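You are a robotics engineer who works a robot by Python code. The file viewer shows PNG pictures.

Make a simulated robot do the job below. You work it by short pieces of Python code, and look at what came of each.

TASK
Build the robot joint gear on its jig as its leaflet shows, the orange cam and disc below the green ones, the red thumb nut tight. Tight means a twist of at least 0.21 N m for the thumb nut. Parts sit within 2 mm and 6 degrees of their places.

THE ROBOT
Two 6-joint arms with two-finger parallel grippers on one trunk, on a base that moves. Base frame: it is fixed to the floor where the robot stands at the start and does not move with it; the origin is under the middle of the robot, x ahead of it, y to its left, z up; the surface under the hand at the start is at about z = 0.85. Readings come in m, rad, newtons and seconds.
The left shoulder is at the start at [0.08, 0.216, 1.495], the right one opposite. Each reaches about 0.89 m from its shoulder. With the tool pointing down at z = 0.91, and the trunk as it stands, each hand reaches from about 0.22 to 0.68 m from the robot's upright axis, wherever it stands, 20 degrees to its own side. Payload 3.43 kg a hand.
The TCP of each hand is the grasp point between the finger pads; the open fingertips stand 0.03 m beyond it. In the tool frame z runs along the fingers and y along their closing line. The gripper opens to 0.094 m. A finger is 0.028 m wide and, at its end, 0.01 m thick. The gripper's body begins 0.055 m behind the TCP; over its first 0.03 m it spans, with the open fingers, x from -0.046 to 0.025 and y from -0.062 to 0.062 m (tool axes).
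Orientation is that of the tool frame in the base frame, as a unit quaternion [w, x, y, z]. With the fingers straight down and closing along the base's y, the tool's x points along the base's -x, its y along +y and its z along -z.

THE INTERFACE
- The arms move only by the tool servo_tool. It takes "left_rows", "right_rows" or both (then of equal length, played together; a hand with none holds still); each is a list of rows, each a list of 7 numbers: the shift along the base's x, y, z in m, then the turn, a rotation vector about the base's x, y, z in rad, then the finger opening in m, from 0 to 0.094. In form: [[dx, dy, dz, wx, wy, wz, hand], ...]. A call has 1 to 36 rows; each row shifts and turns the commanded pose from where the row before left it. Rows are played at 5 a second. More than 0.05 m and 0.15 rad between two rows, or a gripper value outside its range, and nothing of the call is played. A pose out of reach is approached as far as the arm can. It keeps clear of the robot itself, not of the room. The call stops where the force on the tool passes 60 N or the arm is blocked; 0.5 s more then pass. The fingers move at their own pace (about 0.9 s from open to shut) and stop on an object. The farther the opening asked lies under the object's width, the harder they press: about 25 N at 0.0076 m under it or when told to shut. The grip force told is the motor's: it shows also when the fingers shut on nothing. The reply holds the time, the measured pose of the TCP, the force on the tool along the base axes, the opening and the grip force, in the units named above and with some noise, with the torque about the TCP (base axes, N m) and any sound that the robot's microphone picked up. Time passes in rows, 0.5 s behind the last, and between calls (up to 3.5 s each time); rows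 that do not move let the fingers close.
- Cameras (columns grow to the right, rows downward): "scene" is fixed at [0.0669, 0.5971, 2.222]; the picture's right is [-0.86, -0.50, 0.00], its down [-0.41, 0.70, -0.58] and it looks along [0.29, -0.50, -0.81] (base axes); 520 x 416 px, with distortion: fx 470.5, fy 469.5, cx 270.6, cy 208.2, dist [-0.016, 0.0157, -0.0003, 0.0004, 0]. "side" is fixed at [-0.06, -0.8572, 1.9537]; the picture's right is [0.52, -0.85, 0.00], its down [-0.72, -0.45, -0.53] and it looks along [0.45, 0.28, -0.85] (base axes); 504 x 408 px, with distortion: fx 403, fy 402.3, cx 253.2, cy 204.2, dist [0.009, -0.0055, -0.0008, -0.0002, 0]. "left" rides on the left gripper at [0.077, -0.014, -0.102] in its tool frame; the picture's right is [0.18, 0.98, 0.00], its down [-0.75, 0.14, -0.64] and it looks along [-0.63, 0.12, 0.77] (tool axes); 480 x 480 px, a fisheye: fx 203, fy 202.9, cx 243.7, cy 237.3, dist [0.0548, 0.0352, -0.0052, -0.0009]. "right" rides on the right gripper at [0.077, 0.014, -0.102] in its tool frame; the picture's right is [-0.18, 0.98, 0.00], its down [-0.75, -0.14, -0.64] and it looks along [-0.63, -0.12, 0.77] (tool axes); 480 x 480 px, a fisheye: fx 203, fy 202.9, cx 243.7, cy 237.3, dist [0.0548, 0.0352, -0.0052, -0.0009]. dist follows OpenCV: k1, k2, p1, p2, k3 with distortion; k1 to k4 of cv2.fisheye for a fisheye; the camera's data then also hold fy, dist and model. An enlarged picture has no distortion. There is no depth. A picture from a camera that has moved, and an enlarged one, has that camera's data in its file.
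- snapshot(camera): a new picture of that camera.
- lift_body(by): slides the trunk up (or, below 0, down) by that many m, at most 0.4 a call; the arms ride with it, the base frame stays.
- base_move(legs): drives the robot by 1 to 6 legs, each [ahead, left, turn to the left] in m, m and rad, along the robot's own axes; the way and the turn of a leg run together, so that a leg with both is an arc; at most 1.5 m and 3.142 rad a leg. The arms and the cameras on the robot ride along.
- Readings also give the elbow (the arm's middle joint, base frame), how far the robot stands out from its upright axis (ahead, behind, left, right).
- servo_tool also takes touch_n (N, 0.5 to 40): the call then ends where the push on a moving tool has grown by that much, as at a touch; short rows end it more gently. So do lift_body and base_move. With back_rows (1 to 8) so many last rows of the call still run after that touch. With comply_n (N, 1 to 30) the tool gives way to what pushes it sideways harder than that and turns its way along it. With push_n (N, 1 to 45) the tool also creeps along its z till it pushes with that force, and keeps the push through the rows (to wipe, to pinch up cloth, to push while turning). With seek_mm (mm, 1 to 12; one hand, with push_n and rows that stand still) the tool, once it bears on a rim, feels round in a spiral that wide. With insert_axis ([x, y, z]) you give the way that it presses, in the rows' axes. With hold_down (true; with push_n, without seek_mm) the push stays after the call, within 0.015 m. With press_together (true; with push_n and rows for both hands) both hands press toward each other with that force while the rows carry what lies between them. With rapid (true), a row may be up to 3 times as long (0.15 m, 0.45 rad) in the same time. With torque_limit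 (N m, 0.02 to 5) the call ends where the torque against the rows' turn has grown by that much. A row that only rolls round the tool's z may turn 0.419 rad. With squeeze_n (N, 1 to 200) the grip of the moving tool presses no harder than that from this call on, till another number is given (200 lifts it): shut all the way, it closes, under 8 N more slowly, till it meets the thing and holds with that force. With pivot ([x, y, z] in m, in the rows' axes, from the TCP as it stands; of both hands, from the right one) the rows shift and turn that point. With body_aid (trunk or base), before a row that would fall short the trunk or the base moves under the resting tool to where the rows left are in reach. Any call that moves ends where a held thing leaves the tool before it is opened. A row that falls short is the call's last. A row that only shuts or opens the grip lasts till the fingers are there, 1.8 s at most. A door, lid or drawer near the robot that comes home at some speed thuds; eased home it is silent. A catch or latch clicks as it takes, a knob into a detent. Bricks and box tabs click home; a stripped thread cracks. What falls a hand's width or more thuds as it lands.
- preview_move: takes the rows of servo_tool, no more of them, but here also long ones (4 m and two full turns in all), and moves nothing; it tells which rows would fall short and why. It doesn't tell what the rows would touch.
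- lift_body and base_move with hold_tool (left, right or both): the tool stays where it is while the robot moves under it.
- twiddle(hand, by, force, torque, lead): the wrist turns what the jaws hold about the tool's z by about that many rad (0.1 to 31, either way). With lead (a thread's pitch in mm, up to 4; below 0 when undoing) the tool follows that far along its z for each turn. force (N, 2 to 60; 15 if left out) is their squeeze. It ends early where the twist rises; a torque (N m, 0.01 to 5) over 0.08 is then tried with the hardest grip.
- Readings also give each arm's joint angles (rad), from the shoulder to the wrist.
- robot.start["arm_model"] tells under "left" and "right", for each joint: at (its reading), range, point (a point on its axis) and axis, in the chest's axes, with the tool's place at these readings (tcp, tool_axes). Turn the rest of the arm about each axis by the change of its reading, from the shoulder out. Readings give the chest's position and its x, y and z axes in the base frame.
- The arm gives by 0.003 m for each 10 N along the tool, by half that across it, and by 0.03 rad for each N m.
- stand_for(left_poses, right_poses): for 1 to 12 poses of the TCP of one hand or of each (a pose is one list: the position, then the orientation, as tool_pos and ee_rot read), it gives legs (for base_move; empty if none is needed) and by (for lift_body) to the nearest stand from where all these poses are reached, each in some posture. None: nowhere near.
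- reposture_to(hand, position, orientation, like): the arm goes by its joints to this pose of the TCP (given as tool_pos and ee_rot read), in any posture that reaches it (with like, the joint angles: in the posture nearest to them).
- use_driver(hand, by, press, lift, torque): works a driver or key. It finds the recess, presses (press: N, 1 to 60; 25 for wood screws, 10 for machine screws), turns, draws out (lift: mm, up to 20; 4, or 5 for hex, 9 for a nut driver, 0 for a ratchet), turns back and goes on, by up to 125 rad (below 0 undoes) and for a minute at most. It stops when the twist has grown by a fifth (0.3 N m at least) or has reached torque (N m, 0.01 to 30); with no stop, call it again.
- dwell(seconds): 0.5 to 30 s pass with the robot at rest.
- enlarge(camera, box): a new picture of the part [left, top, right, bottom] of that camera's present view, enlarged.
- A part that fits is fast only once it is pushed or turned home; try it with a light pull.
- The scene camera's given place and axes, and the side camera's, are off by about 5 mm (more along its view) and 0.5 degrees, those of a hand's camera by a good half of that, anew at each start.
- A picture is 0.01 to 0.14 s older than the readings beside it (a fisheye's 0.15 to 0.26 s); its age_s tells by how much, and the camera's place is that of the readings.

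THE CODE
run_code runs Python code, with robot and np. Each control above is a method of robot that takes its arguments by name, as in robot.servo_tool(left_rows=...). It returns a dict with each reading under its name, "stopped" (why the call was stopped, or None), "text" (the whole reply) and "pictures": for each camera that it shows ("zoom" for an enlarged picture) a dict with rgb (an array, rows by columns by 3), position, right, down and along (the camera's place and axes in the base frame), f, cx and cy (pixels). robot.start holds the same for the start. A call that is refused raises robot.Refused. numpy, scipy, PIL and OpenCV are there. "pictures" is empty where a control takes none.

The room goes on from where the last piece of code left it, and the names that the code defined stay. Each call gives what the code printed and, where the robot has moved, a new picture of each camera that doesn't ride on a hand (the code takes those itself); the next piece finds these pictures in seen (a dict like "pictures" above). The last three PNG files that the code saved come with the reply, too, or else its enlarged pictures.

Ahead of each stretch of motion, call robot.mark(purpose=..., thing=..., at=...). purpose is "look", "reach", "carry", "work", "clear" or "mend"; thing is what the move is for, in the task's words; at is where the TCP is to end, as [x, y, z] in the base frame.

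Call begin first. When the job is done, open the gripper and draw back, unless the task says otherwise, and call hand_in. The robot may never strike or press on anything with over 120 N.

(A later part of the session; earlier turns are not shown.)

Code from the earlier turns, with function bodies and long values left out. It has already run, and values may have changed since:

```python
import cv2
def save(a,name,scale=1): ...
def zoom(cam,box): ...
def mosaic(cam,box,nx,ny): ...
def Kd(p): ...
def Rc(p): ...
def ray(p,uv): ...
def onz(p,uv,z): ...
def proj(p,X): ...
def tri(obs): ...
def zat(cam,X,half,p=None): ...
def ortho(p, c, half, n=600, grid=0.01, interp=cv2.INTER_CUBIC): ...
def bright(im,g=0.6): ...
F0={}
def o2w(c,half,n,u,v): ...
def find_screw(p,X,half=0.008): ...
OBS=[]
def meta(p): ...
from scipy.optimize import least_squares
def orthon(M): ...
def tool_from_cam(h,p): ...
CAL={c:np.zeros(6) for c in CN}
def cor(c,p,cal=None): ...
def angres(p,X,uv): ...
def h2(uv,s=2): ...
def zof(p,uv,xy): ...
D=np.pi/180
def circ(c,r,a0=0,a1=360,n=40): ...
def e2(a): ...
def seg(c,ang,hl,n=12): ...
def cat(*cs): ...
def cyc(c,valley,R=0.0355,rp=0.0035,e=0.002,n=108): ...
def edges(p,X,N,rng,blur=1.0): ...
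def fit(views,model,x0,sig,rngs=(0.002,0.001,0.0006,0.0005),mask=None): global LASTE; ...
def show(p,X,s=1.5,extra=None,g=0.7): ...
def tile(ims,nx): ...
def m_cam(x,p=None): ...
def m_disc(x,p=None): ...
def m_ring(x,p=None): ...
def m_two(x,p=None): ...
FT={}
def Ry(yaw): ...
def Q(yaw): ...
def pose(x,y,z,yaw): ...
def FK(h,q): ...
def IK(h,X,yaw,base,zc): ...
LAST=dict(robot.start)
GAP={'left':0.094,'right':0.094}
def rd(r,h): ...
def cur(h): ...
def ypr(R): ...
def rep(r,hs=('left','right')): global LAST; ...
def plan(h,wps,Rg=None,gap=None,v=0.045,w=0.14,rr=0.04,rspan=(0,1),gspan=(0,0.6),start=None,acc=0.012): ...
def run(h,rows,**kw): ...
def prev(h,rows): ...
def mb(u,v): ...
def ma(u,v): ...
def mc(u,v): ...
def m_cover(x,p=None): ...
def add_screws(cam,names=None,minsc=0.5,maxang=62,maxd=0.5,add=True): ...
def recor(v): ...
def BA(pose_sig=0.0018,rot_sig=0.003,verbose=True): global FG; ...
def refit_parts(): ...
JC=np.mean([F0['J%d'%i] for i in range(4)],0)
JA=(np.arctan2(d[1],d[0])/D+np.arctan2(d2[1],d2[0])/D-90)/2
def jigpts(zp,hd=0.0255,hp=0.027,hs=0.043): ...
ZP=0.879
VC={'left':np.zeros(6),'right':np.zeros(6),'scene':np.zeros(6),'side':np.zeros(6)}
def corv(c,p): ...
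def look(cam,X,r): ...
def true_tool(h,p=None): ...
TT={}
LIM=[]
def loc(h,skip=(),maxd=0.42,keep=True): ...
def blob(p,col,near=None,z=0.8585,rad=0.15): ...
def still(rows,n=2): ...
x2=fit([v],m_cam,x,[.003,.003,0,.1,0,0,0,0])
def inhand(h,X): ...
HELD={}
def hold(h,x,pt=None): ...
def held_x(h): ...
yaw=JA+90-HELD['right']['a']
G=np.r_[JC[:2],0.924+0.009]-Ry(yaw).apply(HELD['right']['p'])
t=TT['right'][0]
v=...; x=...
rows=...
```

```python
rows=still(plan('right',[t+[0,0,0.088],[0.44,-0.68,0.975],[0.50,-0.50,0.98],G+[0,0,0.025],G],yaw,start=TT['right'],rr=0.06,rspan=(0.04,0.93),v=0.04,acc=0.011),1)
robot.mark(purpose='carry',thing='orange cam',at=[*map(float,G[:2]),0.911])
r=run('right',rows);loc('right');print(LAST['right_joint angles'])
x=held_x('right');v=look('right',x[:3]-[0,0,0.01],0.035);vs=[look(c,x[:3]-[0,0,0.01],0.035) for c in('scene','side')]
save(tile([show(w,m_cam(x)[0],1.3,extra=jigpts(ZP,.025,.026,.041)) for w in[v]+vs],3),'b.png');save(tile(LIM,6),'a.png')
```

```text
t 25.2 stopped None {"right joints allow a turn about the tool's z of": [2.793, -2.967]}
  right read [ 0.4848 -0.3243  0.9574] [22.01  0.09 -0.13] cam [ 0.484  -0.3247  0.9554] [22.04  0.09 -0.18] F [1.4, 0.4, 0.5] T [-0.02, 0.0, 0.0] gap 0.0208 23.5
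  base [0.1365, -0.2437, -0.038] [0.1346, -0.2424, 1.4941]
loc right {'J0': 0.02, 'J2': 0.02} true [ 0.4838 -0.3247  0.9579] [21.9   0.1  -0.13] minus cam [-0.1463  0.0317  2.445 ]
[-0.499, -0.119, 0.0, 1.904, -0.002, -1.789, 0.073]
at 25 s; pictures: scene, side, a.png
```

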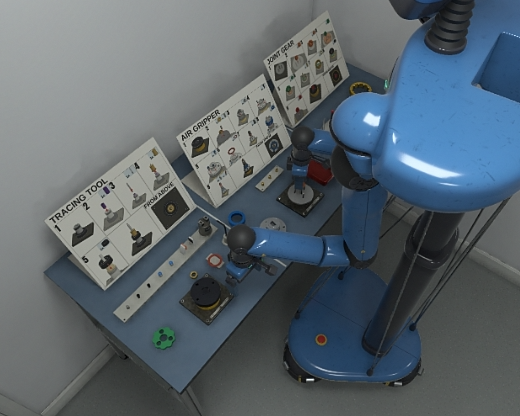

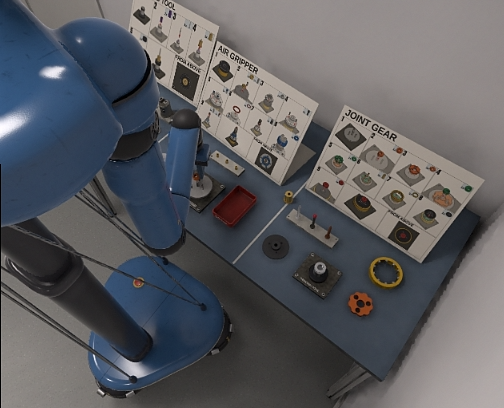

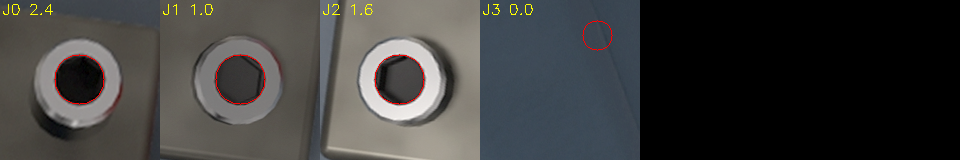

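```python
def loc(h,skip=(),maxd=0.42,keep=True,thr=0.6,extra=()):
    VC[h]=np.zeros(6);p=robot.snapshot(camera=h)['pictures'][h];q=cor(h,p);ob=[];LIM.clear()
    for n in sorted(F0):
        X=F0[n];d=X-q['position'];L=np.linalg.norm(d)
        if n in skip or d@q['along']/L<np.cos(62*D) or L>maxd or -d[2]/L<0.42 or proj(q,X)[0][1]>300: continue
        z=look(h,X,0.018);uv,s,im=find_screw(z,X,0.011);X2=onz(z,uv,X[2])
        if s>thr: uv,s,im=find_screw(z,X2)
        cv2.putText(im,n+' %.1f'%s,(2,14),0,0.5,(255,255,0));LIM.append(im)
        if s>thr: ob.append((h,z['raw'],uv,n))
    def f(v): return np.concatenate([angres(cor(h,o[1],{h:CAL[h]+v}),F0[o[3]],o[2])/0.00005 for o in ob]+[v/([.002]*3+[.003]*3)])
    s=least_squares(f,np.zeros(6),x_scale=0.001,loss='soft_l1');VC[h]=s.x
    res={o[3]:round(float(np.linalg.norm(s.fun[2*i:2*i+2]))*0.05,2) for i,o in enumerate(ob)}
    if keep: OBS.extend([o for o in ob if res[o[3]]<0.3 and len(ob)>2 and not any(k[0]==h and k[3]==o[3] and np.allclose(k[1]['position'],o[1]['position'],atol=1e-7) for k in OBS)])
    TT[h]=true_tool(h,p);print('loc',h,res,'true',TT[h][0]*1000,ypr(TT[h][1]).round(2),'minus cam',(TT[h][0]-tool_from_cam(h,p)[0])*1000)
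    return TT[h]
loc('right');x=held_x('right');print('pred',x)
v=look('right',x[:3]-[0,0,0.01],0.035);vs=[look(c,x[:3]-[0,0,0.01],0.03) for c in('scene','side')]
x1=fit([v],m_cam,x,[.001,.001,0,.1,0,0,0,0]);print('hole off',(x1[:3]+x1[5]*e2(x1[3])-JC)*1000,x1[3]/D-JA-90)
save(show(v,m_cam(x)[0],2,extra=jigpts(ZP,.025,.026,.041)),'a.png')
save(tile([show(w,cat(m_cam(x),circ(x[:3]-[0,0,0.008],0.011))[0],1.6,extra=jigpts(ZP,.025,.026,.041)) for w in vs],2),'b.png')
```

```text
loc right {'J0': 0.01, 'J1': 0.01, 'J2': 0.01} true [ 483.8649 -324.7269  957.9273] [21.91  0.14 -0.11] minus cam [-0.0951 -0.0333  2.5003]
pred [ 0.4756 -0.3281  0.9347  1.4298  0.011   0.002   0.0052  0.0034]
fit [ 0.4755 -0.3282  0.9347  1.4052  0.011   0.002   0.0052  0.0034] n 87 med 0.065 mm
hole off [-0.8299  0.7065 72.6263] -1.7225748651643187
at 25 s; pictures: a.png, b.png
```

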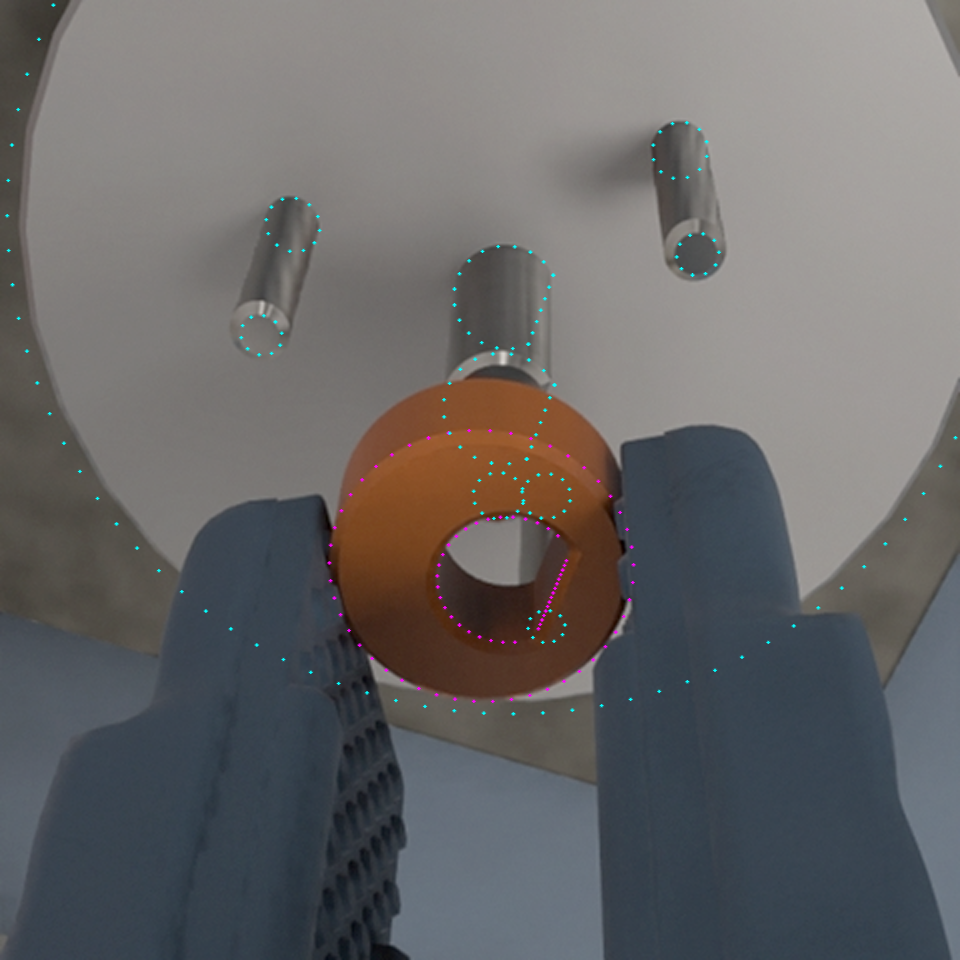

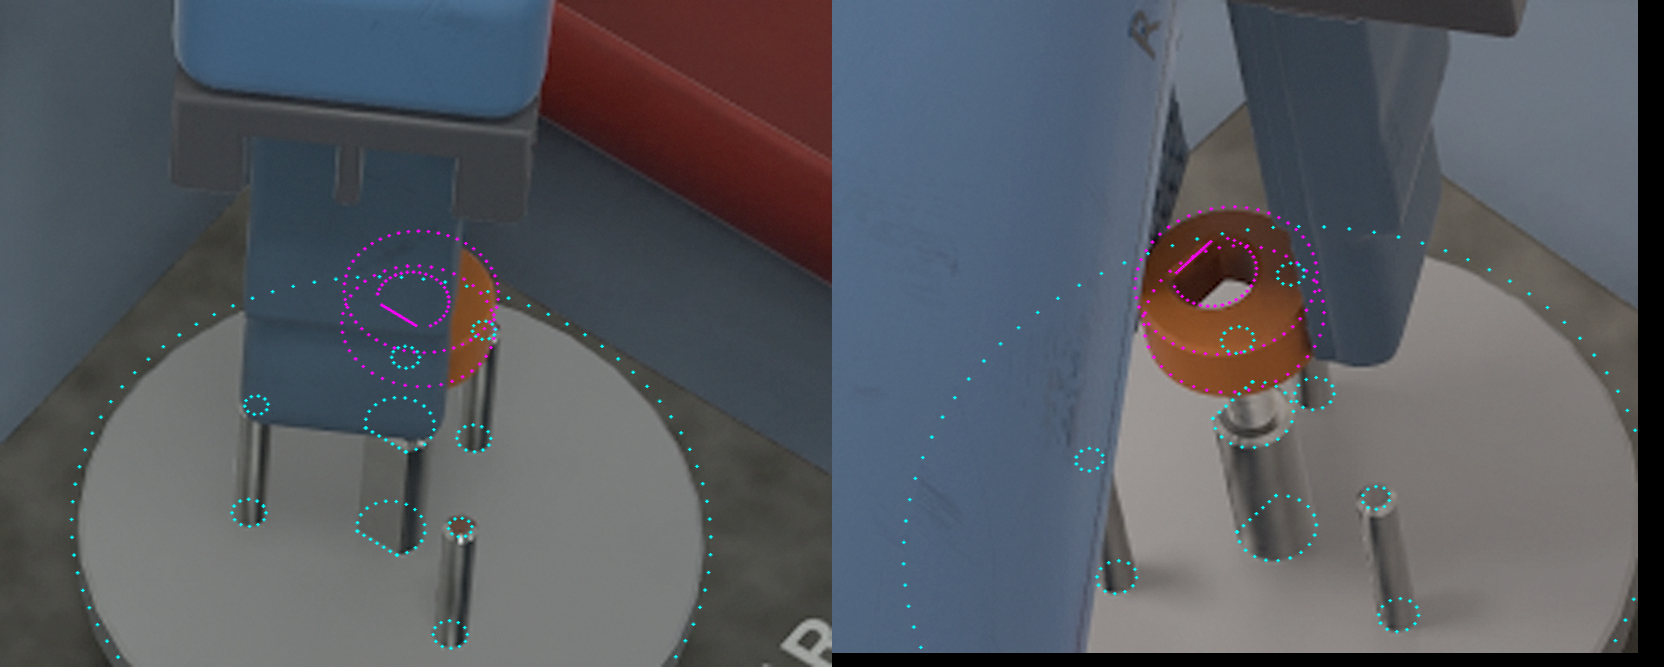

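```python
def down(h,dxy,dz,dyaw=0,step=0.004,nl=2,first=0.001,tilt=(0,0)):
    g=GAP[h];rows=[[dxy[0]/nl,dxy[1]/nl,-first,tilt[0]*D/nl,tilt[1]*D/nl,dyaw*D/nl,g] for _ in range(nl)]
    rem=dz-nl*first;n=int(np.ceil(rem/step))
    rows+=[[0,0,-rem/n,0,0,0,g] for _ in range(n)] if n>0 else []
    return [[float(a) for a in r] for r in rows]
r=run('right',still(down('right',(0.0008,-0.0006),0.019,0.3),1),touch_n=6)
loc('right');x=held_x('right')
v=look('right',x[:3],0.025)
x1=fit([v],m_cam,x,[.001,.001,0,.1,0,0,0,0]);print('hole off',(x[:3]+x[5]*e2(x[3])-JC)*1000,(x1[:3]+x1[5]*e2(x1[3])-JC)*1000,x[3]/D-JA-90,x1[3]/D-JA-90)
save(show(v,m_cam(x)[0],2),'a.png')
```

```text
t 27.0 stopped None {"right joints allow a turn about the tool's z of": [2.793, -2.967]}
  right read [ 0.4865 -0.3257  0.9383] [22.37  0.32 -0.18] cam [ 0.4857 -0.3262  0.9362] [22.37  0.09 -0.18] F [0.0, 0.5, -0.5] T [-0.01, 0.0, -0.02] gap 0.0208 23.5
  base [0.1365, -0.2437, -0.038] [0.1347, -0.2422, 1.4941]
loc right {'J0': 0.02, 'J1': 0.03, 'J2': 0.02} true [ 485.39   -325.1668  938.976 ] [22.4   0.17 -0.11] minus cam [-0.2886  0.9991  2.7436]
fit [ 0.4771 -0.3287  0.9157  1.4057  0.011   0.002   0.0052  0.0034] n 87 med 0.058 mm
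hole off [ 0.7556  0.3009 53.6795] [ 0.7198  0.2373 53.6795] 0.17532646985696942 -1.692758121033549
at 27 s; pictures: scene, side, a.png
```

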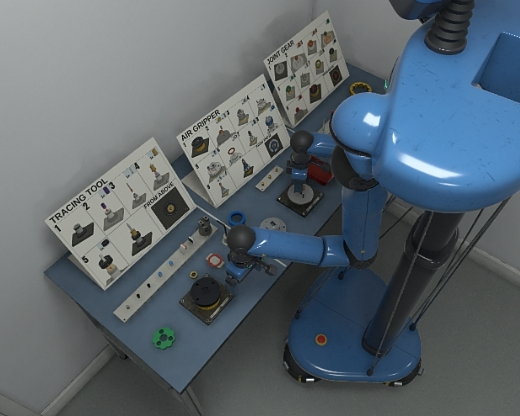

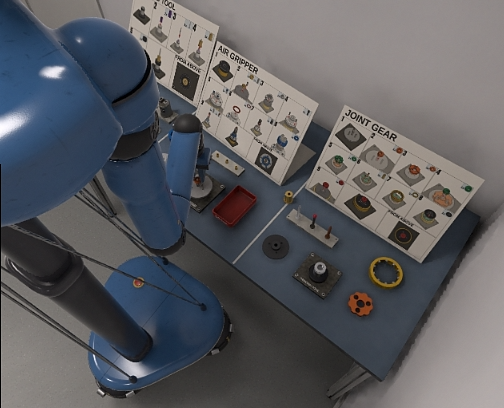

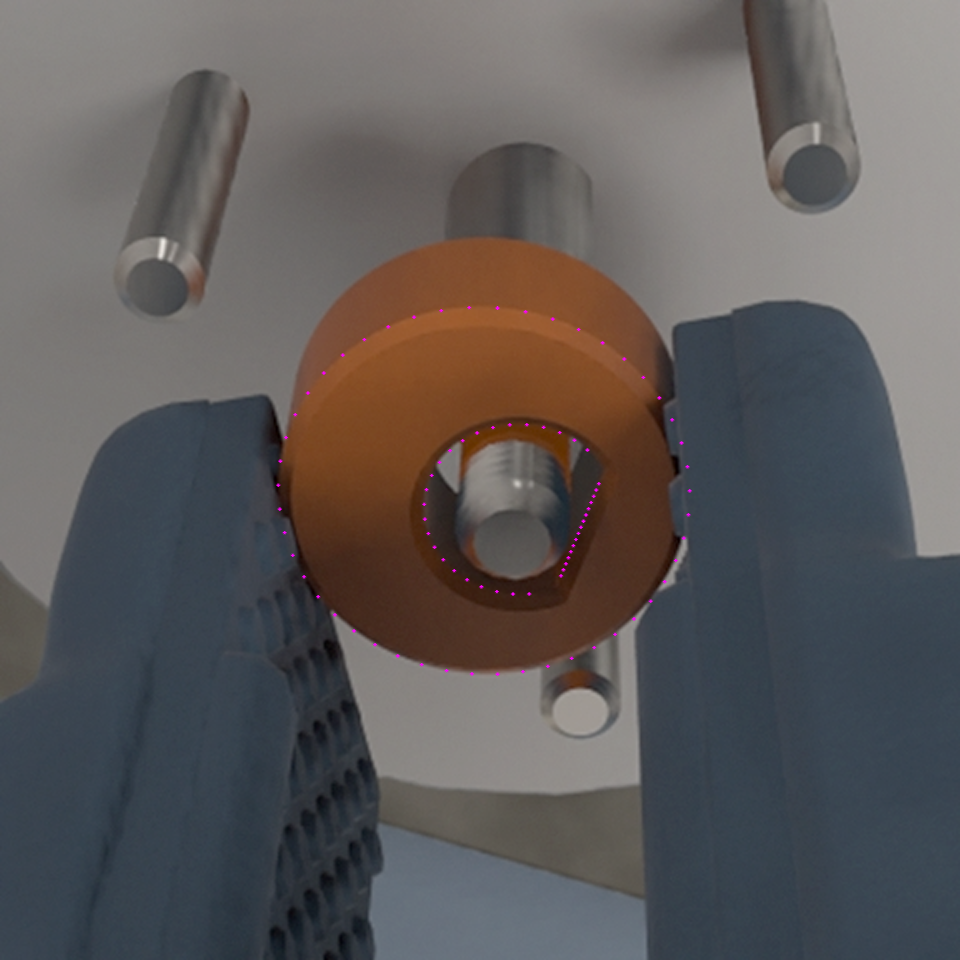

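```python
rows=down('right',(-0.00065,-0.00025),0.006,0.5,step=0.0015,first=0.0006)+[[0,0,-0.004,0,0,0,GAP['right']]]*4+[[0,0,-0.002,0,0,0,GAP['right']]]*2+[[0,0,-0.001,0,0,0,GAP['right']]]*4
r=run('right',rows,touch_n=6);print(r['text'][-300:])
loc('right');x=held_x('right')
v=look('right',x[:3],0.03)
x1=fit([v],m_cam,x,[.001,.001,0,.1,0,0,0,0]);print('hole off',(x[:3]+x[5]*e2(x[3])-JC)*1000,(x1[:3]+x1[5]*e2(x1[3])-JC)*1000,x[3]/D-JA-90,x1[3]/D-JA-90)
save(show(v,m_cam(x)[0],2),'a.png')
```

```text
t 30.8 stopped stopped in row 16 (right hand): the force on the tool changed by as much as was asked; the commanded pose now lies on the row's line, as far along as the tool got {"right joints allow a turn about the tool's z of": [2.967, -2.967], 'stopped in row 16 (right hand)': "the force on the tool changed by as much as was asked; the commanded pose now lies on the row's line, as far along as the tool got"}
  right read [ 0.4856 -0.3244  0.9107] [23.07  0.09 -0.14] cam [ 0.4847 -0.3252  0.9111] [23.03  0.01 -0.16] F [-0.3, -0.2, 1.3] T [0.05, 0.03, -0.01] gap 0.0208 22.9
  base [0.1365, -0.2437, -0.038] [0.1346, -0.2422, 1.4941]
421, 0.374]
chest position: [0.1346, -0.2422, 1.4941]
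chest axes: [[0.9992, -0.0412, -0.0001], [0.0412, 0.9992, 0.0], [0.0001, 0.0, 1.0]]
stopped in row 16 (right hand): the force on the tool changed by as much as was asked; the commanded pose now lies on the row's line, as far along as the tool got
loc right {'J0': 0.01, 'J1': 0.01, 'J2': 0.01} true [ 484.7617 -325.2644  911.645 ] [22.9   0.13 -0.02] minus cam [ 0.0366 -0.019   0.5039]
fit [ 0.4765 -0.3289  0.8884  1.4396  0.011   0.002   0.0052  0.0034] n 80 med 0.090 mm
hole off [ 0.1532  0.1716 26.3383] [ 0.085   0.0508 26.3383] 0.672536862548327 0.24862556377432554
at 31 s; pictures: scene, side, a.png
```

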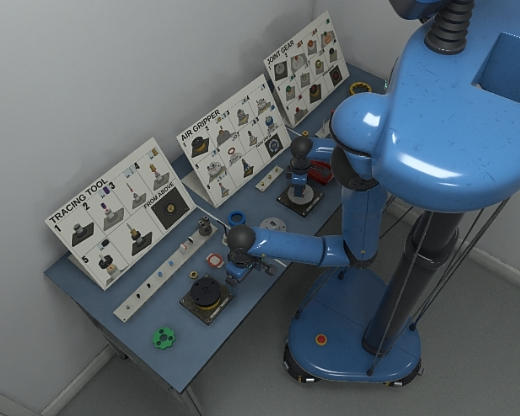

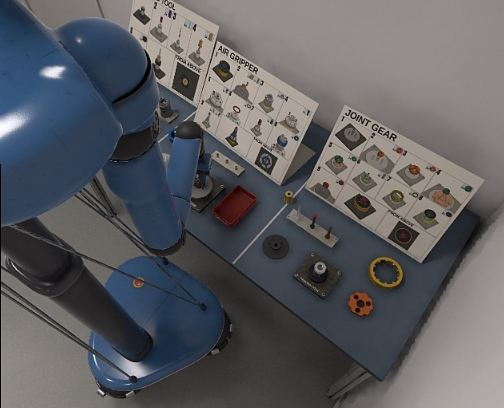

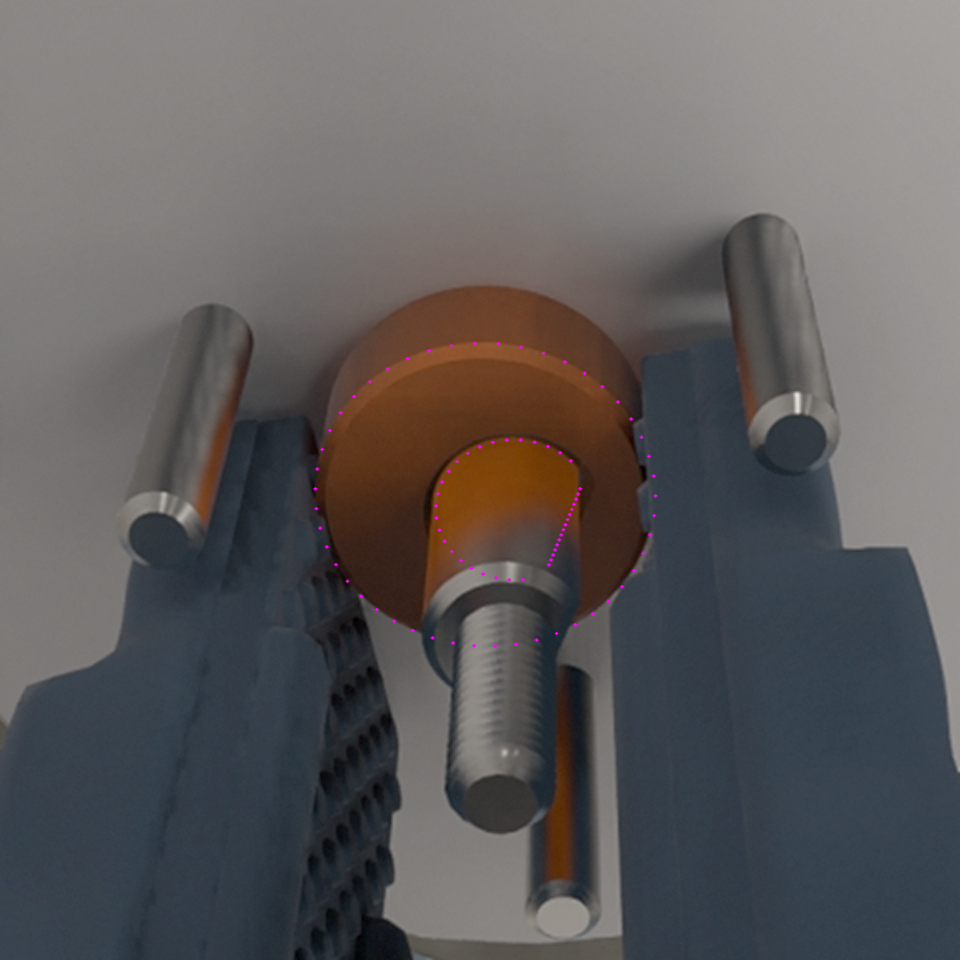

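```python
t=TT['right'][0];x=FT['odisc'];yaw=x[3]/D-250;G=np.r_[x[:2],0.896];print(yaw,G)
rel=[[0,0,0,0,0,0,0.031]];GAP['right']=0.031
rows=still(plan('right',[t+[0,0,0.08],[0.505,-0.50,0.985],[0.46,-0.70,0.98],G+[0,0,0.065],G],yaw,gap=0.082,start=TT['right'],rr=0.03,rspan=(0.1,0.9),gspan=(0.2,1),v=0.045,acc=0.012),1)
print((t+np.cumsum(np.array(rows)[:,:3],0))[:7])
if 'every row' in prev('right',rel+rows):
    robot.mark(purpose='clear',thing='orange cam',at=[*map(float,t+[0,0,0.05])])
    robot.servo_tool(right_rows=rel)
    robot.mark(purpose='reach',thing='orange disc',at=[*map(float,G[:2]),0.882])
    r=run('right',rows);loc('right')
    v=look('right',x[:3],0.055);x2=fit([v],m_disc,x,[.003,.003,.003,.1,0,0,0,0,0]);save(show(v,m_disc(x2)[0],2),'b.png')
    save(tile([show(look(c,[*JC[:2],0.89],0.035),None,1.5) for c in('scene','side')],2),'a.png')
```

```text
-69.14756676179539 [ 0.3974 -0.9329  0.896 ]
[[ 0.4848 -0.3253  0.9174]
 [ 0.4848 -0.3253  0.9347]
 [ 0.4848 -0.3253  0.9634]
 [ 0.4875 -0.349   0.9904]
 [ 0.4925 -0.3918  0.9891]
 [ 0.4974 -0.4347  0.9875]
 [ 0.5022 -0.4776  0.9859]]
23 rows: every row is in reach
t 36.2 stopped None {"right joints allow a turn about the tool's z of": [2.967, -2.967]}
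  right read [ 0.3974 -0.9339  0.8968] [-68.65  -0.09  -0.06] cam [ 0.3976 -0.9341  0.8951] [-68.69  -0.13  -0.09] F [0.0, 0.0, 0.3] T [0.0, 0.0, -0.02] gap 0.0822 0.0
  base [0.1365, -0.2437, -0.038] [0.1346, -0.2425, 1.4941]
loc right {'T1': 0.01, 'T2': 0.01} true [ 395.8571 -934.6066  896.8231] [-68.89  -0.06  -0.1 ] minus cam [-1.7083 -0.5214  1.7675]
fit [ 0.3975 -0.9328  0.8588  3.1573  0.0034  0.0112  0.0067  0.021  -0.0001] n 220 med 0.032 mm
at 36 s; pictures: scene, side, b.png, a.png
```

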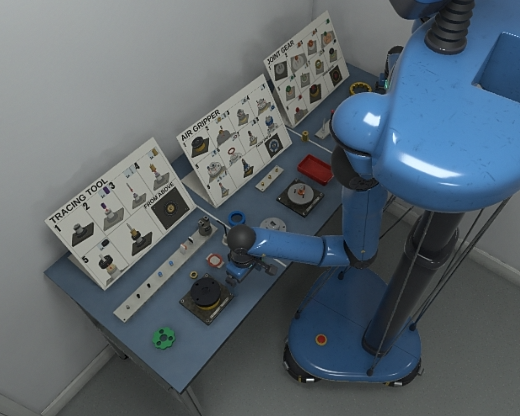

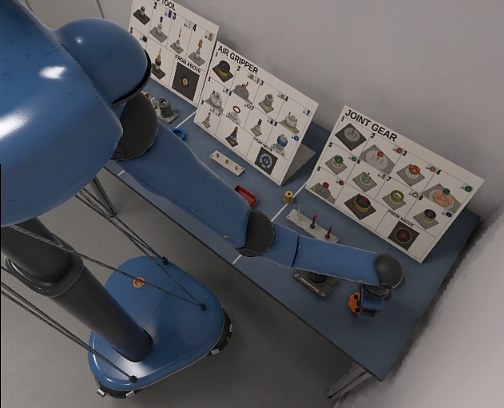

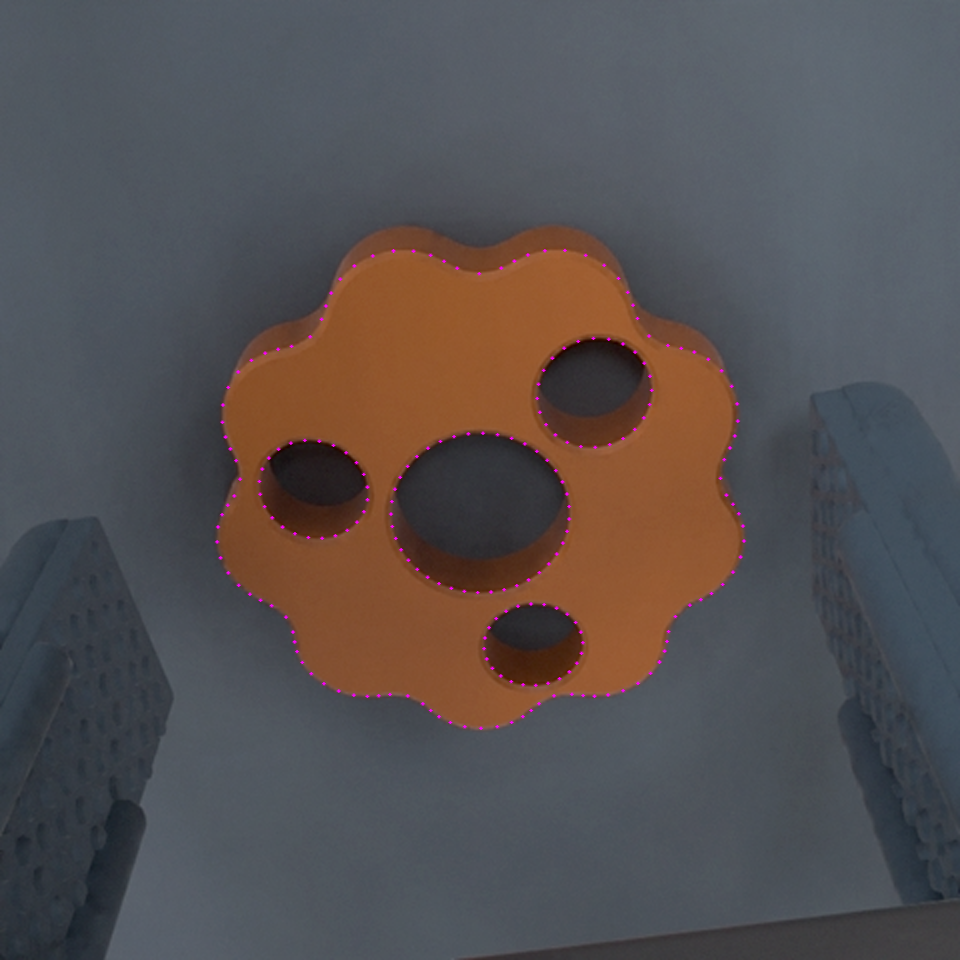

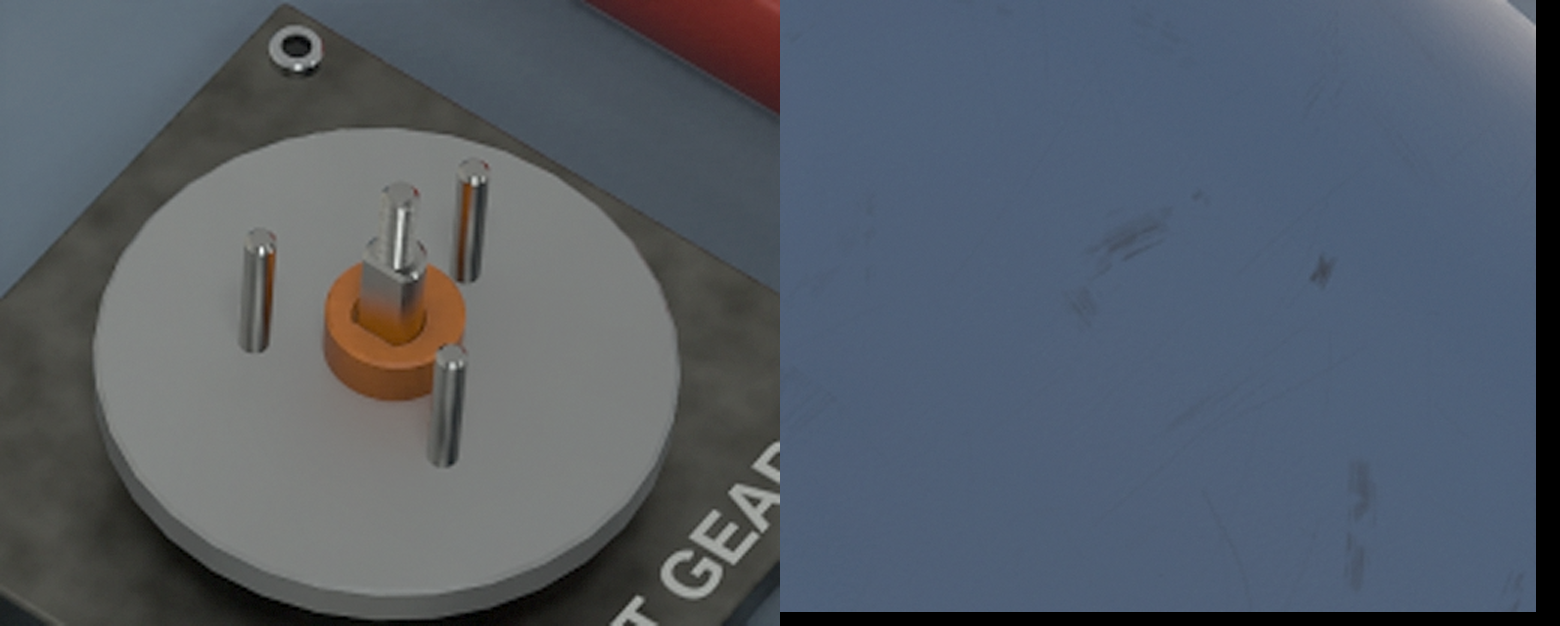

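```python
def disc_mid(x,yaw):
    a=e2((yaw+90)*D);s=(cyc(x[:3],x[3]+x[8],rp=x[4],n=720)[0]-x[:3])@a;print('width',s.max()-s.min());return x[:3]+a*(s.max()+s.min())/2
x=x2;G=disc_mid(x,yaw);G[2]=0.8818
rows=plan('right',[G+[0,0,0.006],G],None,start=TT['right'],v=0.008,acc=0.004)
r=run('right',still(rows,1)+[[0,0,0,0,0,0,0.056]]*2);loc('right')
v=look('right',x[:3],0.05);x=fit([v],m_disc,x,[.003,.003,.003,.1,0,0,0,0,0]);save(show(v,m_disc(x)[0],2),'b.png');hold('right',x)
```

```text
width 0.0667222119073734
t 38.2 stopped None {'left_mean force': [0.21, 0.39, 0.08], 'right_mean force': [-0.11, -0.12, 0.13], "right joints allow a turn about the tool's z of": [2.967, -2.967]}
  right read [ 0.3985 -0.9334  0.8817] [-68.65  -0.09  -0.06] cam [ 0.3975 -0.9325  0.8809] [-68.63  -0.04  -0.03] F [-0.3, -0.8, -0.2] T [-0.01, -0.01, -0.01] gap 0.0656 22.9
  base [0.1365, -0.2437, -0.038] [0.1347, -0.2424, 1.4941]
loc right {'T1': 0.01, 'T2': 0.01} true [ 397.6112 -932.8438  881.547 ] [-68.88  -0.01  -0.03] minus cam [ 0.1164 -0.3857  0.5979]
fit [ 0.3982 -0.9327  0.8595  3.1572  0.0034  0.0112  0.0067  0.021  -0.0001] n 212 med 0.032 mm
{'c': array([-0.    ,  0.0006,  0.0221]), 'p': array([-0.    ,  0.0006,  0.0221]), 'a': np.float64(249.76793789662082), 'x': array([ 0.3982, -0.9327,  0.8595,  3.1572,  0.0034,  0.0112,  0.0067,  0.021 , -0.0001])}
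at 38 s; pictures: scene, side, b.png
```

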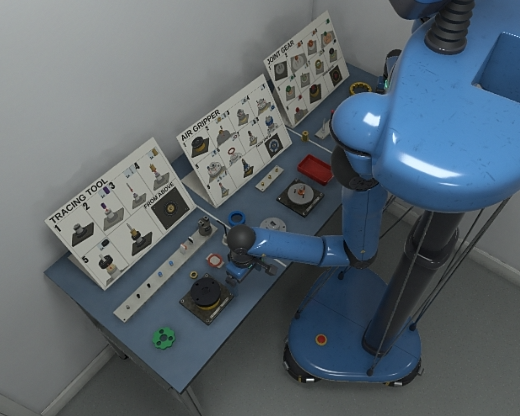

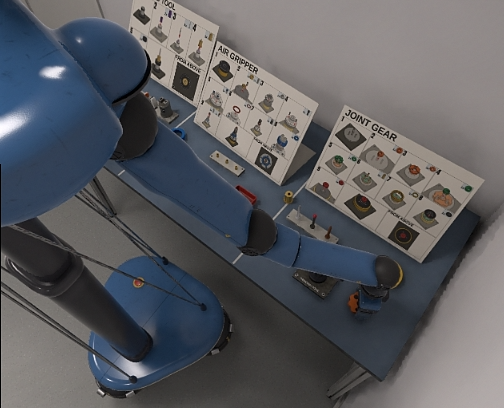

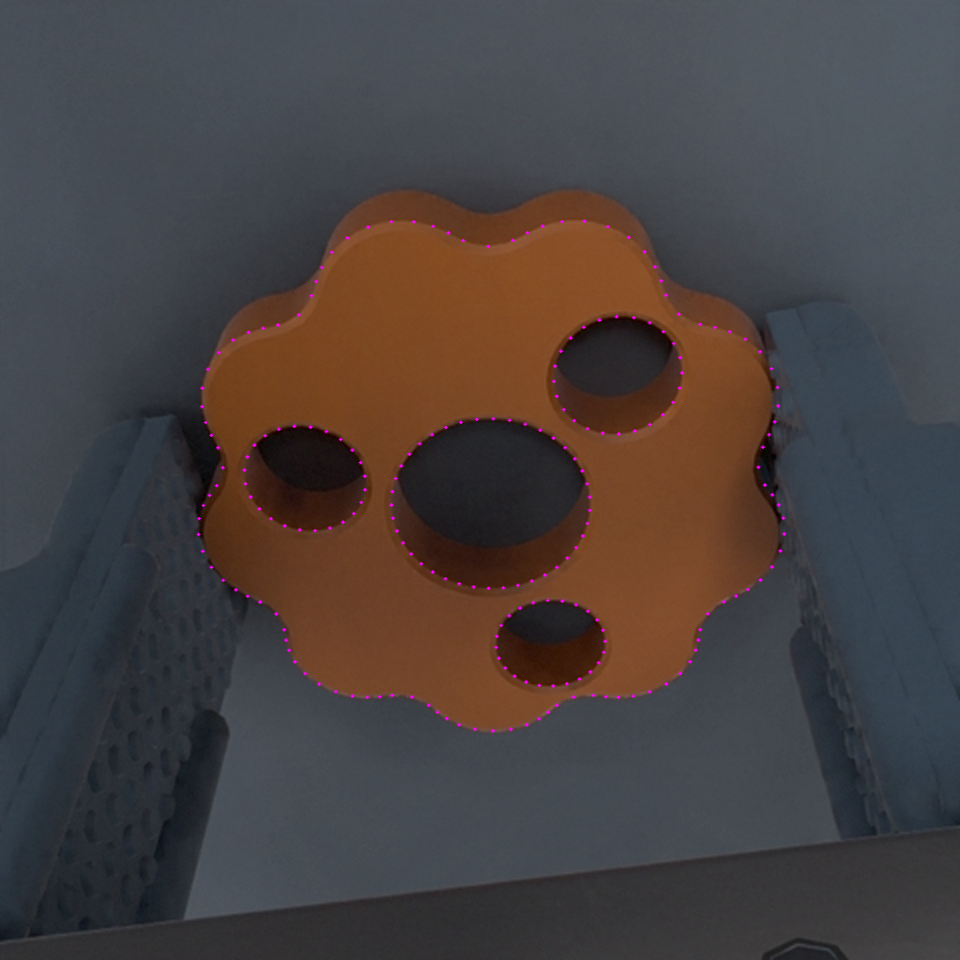

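```python
U=e2((JA-90)*D)
yaw=JA+30+240-HELD['right']['a'];G=np.r_[JC[:2],0.910+0.0094]+0.002*U-Ry(yaw).apply(HELD['right']['p']);print(yaw,G)
t=TT['right'][0]
rows=still(plan('right',[t+[0,0,0.085],[0.46,-0.70,0.98],[0.50,-0.50,0.98],G+[0,0,0.04],G],yaw,start=TT['right'],rr=0.035,rspan=(0.08,0.9),v=0.04,acc=0.011),1)
if 'every row' in prev('right',rows):
    robot.mark(purpose='carry',thing='orange disc',at=[*map(float,G[:2]),0.911])
    r=run('right',rows);loc('right');x=held_x('right');print('pred',(x[:3]-JC-0.002*U)*1000)
    v=look('right',x[:3],0.05);vs=[look(c,x[:3],0.05) for c in('scene','side')]
    x1=fit([v],m_disc,x,[.001,.001,.001,.1,0,0,0,0,0]);print('off',(x1[:3]-JC-0.002*U)*1000,x1[3]/D-JA-270)
    x1=fit([v]+vs,m_disc,x,[.001,.001,.001,.1,0,0,0,0,0],rngs=(.001,.0006,.0005));print('off',(x1[:3]-JC-0.002*U)*1000,x1[3]/D-JA-270)
    save(show(v,m_disc(x1)[0],2),'a.png');save(tile([show(w,m_disc(x1)[0],1.6) for w in vs],2),'b.png')
```

```text
12.46718968751128 [ 0.4765 -0.3295  0.9415]
23 rows: every row is in reach
t 43.0 stopped None {"right joints allow a turn about the tool's z of": [2.618, -3.142]}
  right read [ 0.4786 -0.3278  0.9416] [12.63  0.01  0.11] cam [ 0.4769 -0.3281  0.9398] [12.53 -0.03  0.04] F [0.5, -0.3, 0.0] T [0.0, 0.02, 0.0] gap 0.0656 23.5
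  base [0.1365, -0.2437, -0.038] [0.1346, -0.2423, 1.4941]
loc right {'J1': 0.01, 'J2': 0.01, 'J3': 0.01} true [ 476.5141 -329.0396  941.6003] [12.38  0.06  0.03] minus cam [-0.3369 -0.9396  1.7619]
pred [-0.0352  0.5134 57.4581]
fit [ 0.4766 -0.3284  0.9191  4.5754  0.0034  0.0112  0.0067  0.021  -0.0001] n 211 med 0.060 mm
off [ 0.2145  0.5408 57.0233] -0.08264127167791457
fit [ 0.4768 -0.3283  0.9188  4.5751  0.0034  0.0112  0.0067  0.021  -0.0001] n 449 med 0.091 mm
off [ 0.4023  0.5824 56.7136] -0.10171084048596413
at 43 s; pictures: scene, side, a.png, b.png
```

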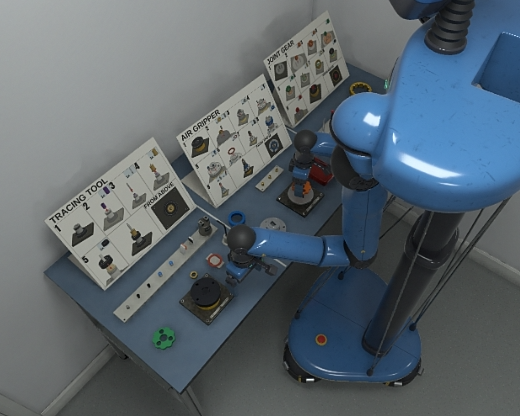

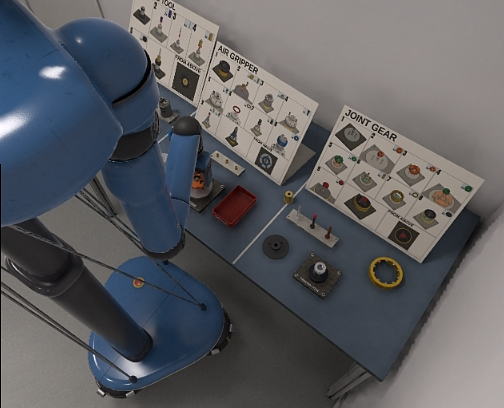

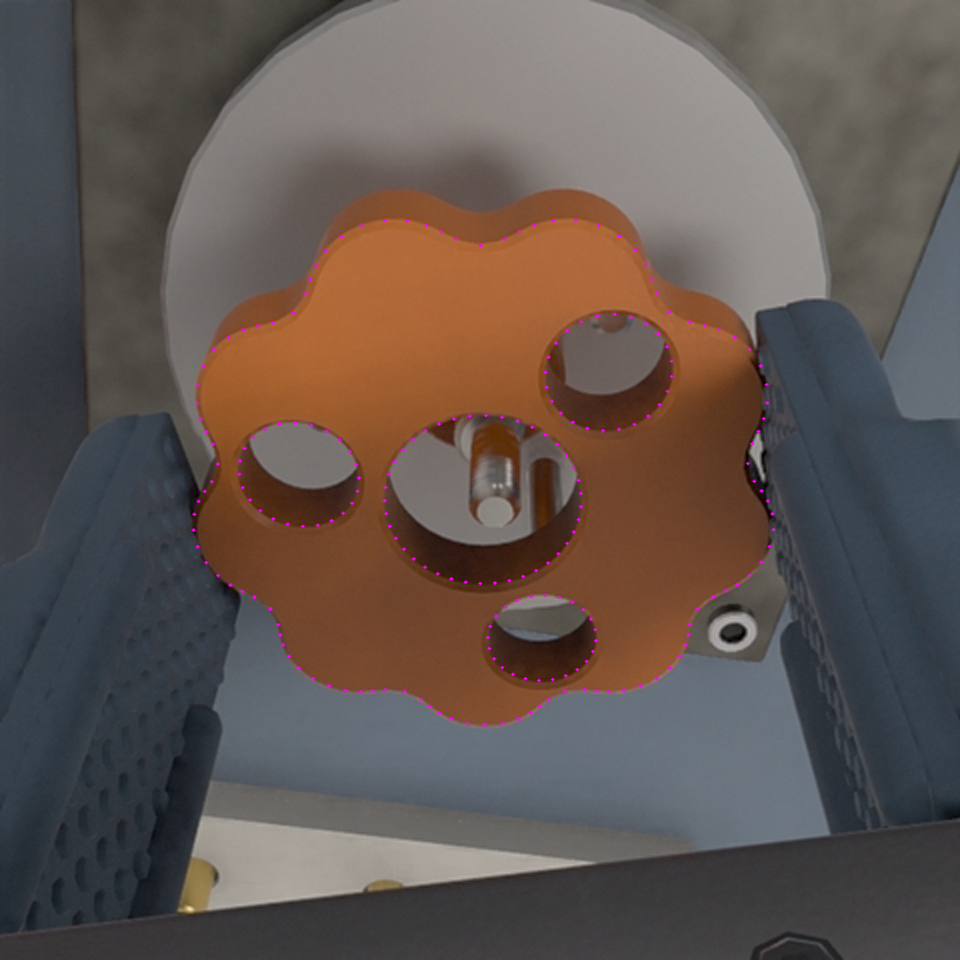

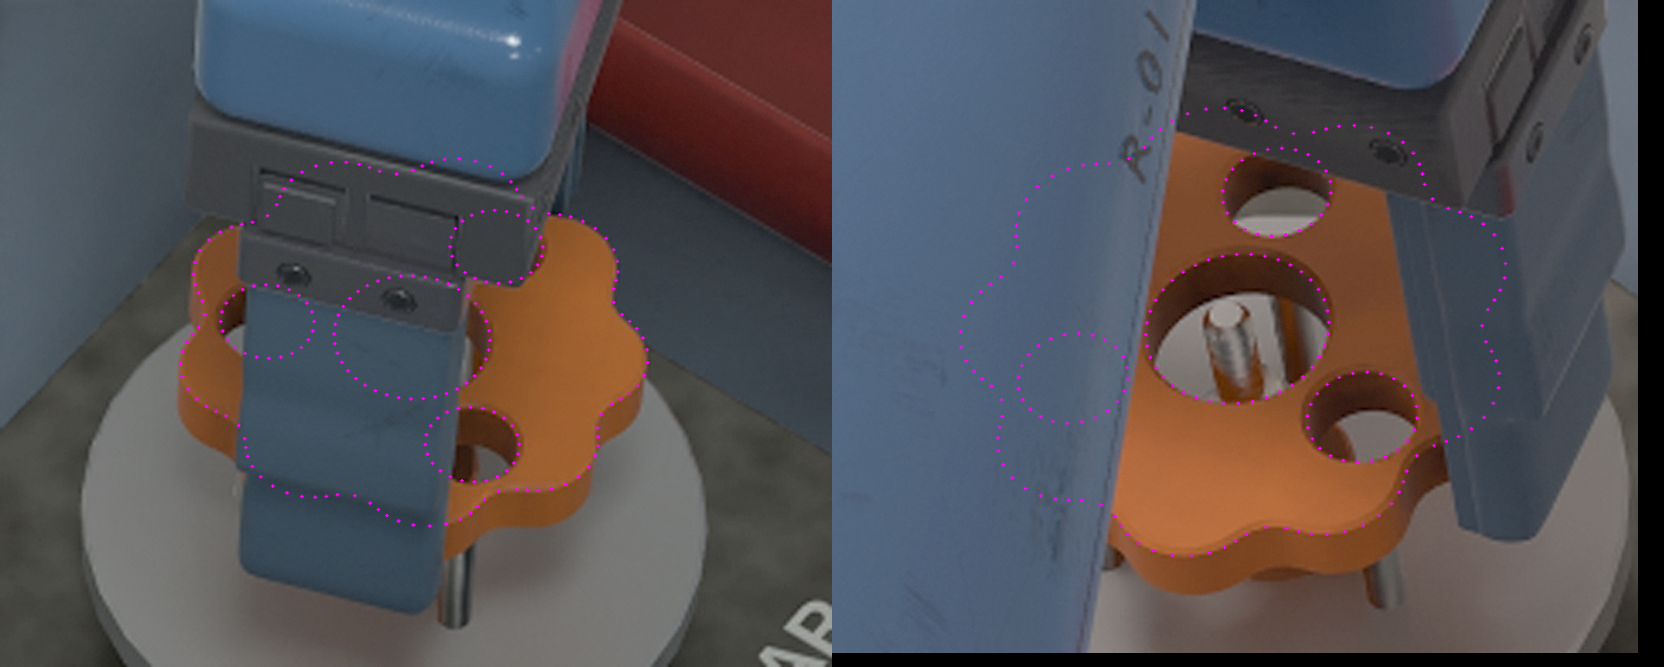

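```python
hold('right',x1)
def seat_rows(h,dxy,dz,dyaw=0,over=0.002):
    g=GAP[h];rows=down(h,dxy,0.004,dyaw,step=0.0015,first=0.0004)
    rem=dz-0.004-0.002
    if rem>0: n=int(np.ceil(rem/0.003));rows+=[[0,0,-rem/n,0,0,0,g] for _ in range(n)]
    return rows+[[0,0,-0.001,0,0,0,g] for _ in range(int(round((0.002+over+min(rem,0))*1000)))]
TG=JC+0.002*U
r=run('right',still(down('right',(TG-x1[:3])[:2],0.0185,0),1),touch_n=6)
loc('right');x=held_x('right');off=x[:3]-TG;print('off',off*1000)
if not r['stopped'] and np.linalg.norm(off[:2])<0.0012:
    r=run('right',seat_rows('right',-off[:2],x[2]-0.0094-ZP),touch_n=6)
    loc('right');x=held_x('right');print('off',(x[:3]-TG)*1000,x[2]-ZP,x[3]/D-JA-270)
v=look('right',x[:3],0.05);x1=fit([v],m_disc,x,[.001,.001,.001,.1,0,0,0,0,0]);save(show(v,m_disc(x1)[0],2),'a.png')
```

```text
{'c': array([-0.0005,  0.0006,  0.0228]), 'p': array([-0.0005,  0.0006,  0.0228]), 'a': np.float64(249.7486203636374), 'x': array([ 0.4768, -0.3283,  0.9188,  4.5751,  0.0034,  0.0112,  0.0067,  0.021 , -0.0001])}
t 44.9 stopped None {"right joints allow a turn about the tool's z of": [2.618, -3.142]}
  right read [ 0.4768 -0.3291  0.9225] [12.52  0.   -0.  ] cam [ 0.4761 -0.3295  0.9207] [12.4  -0.12  0.03] F [-0.3, -0.1, 0.0] T [0.02, 0.03, -0.01] gap 0.0656 23.8
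  base [0.1365, -0.2437, -0.038] [0.1346, -0.2423, 1.4941]
loc right {'J1': 0.01, 'J2': 0.02, 'J3': 0.01} true [ 475.9282 -329.715   923.3923] [12.39  0.    0.02] minus cam [-0.2003 -0.2343  2.7227]
off [-0.1613 -0.0954 38.5058]
t 48.0 stopped stopped in row 12 (right hand): the force on the tool changed by as much as was asked; the commanded pose now lies on the row's line, as far along as the tool got {"right joints allow a turn about the tool's z of": [2.618, -3.142], 'stopped in row 12 (right hand)': "the force on the tool changed by as much as was asked; the commanded pose now lies on the row's line, as far along as the tool got"}
  right read [ 0.4783 -0.3295  0.9123] [12.63  0.01  0.11] cam [ 0.4774 -0.3302  0.9103] [12.56 -0.06 -0.03] F [0.6, -0.5, 0.4] T [0.0, 0.04, -0.05] gap 0.0656 23.5
  base [0.1365, -0.2437, -0.038] [0.1346, -0.2422, 1.4941]
loc right {'J1': 0.0, 'J2': 0.01, 'J3': 0.01} true [ 476.9754 -329.4179  910.5896] [12.4   0.13  0.  ] minus cam [-0.4331  0.748   0.3091]
off [ 0.8361  0.1959 25.7023] 0.008748812711797505 -0.08458520258727731
fit [ 0.4771 -0.3288  0.888   4.5753  0.0034  0.0112  0.0067  0.021  -0.0001] n 190 med 0.060 mm
at 48 s; pictures: scene, side, a.png
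```

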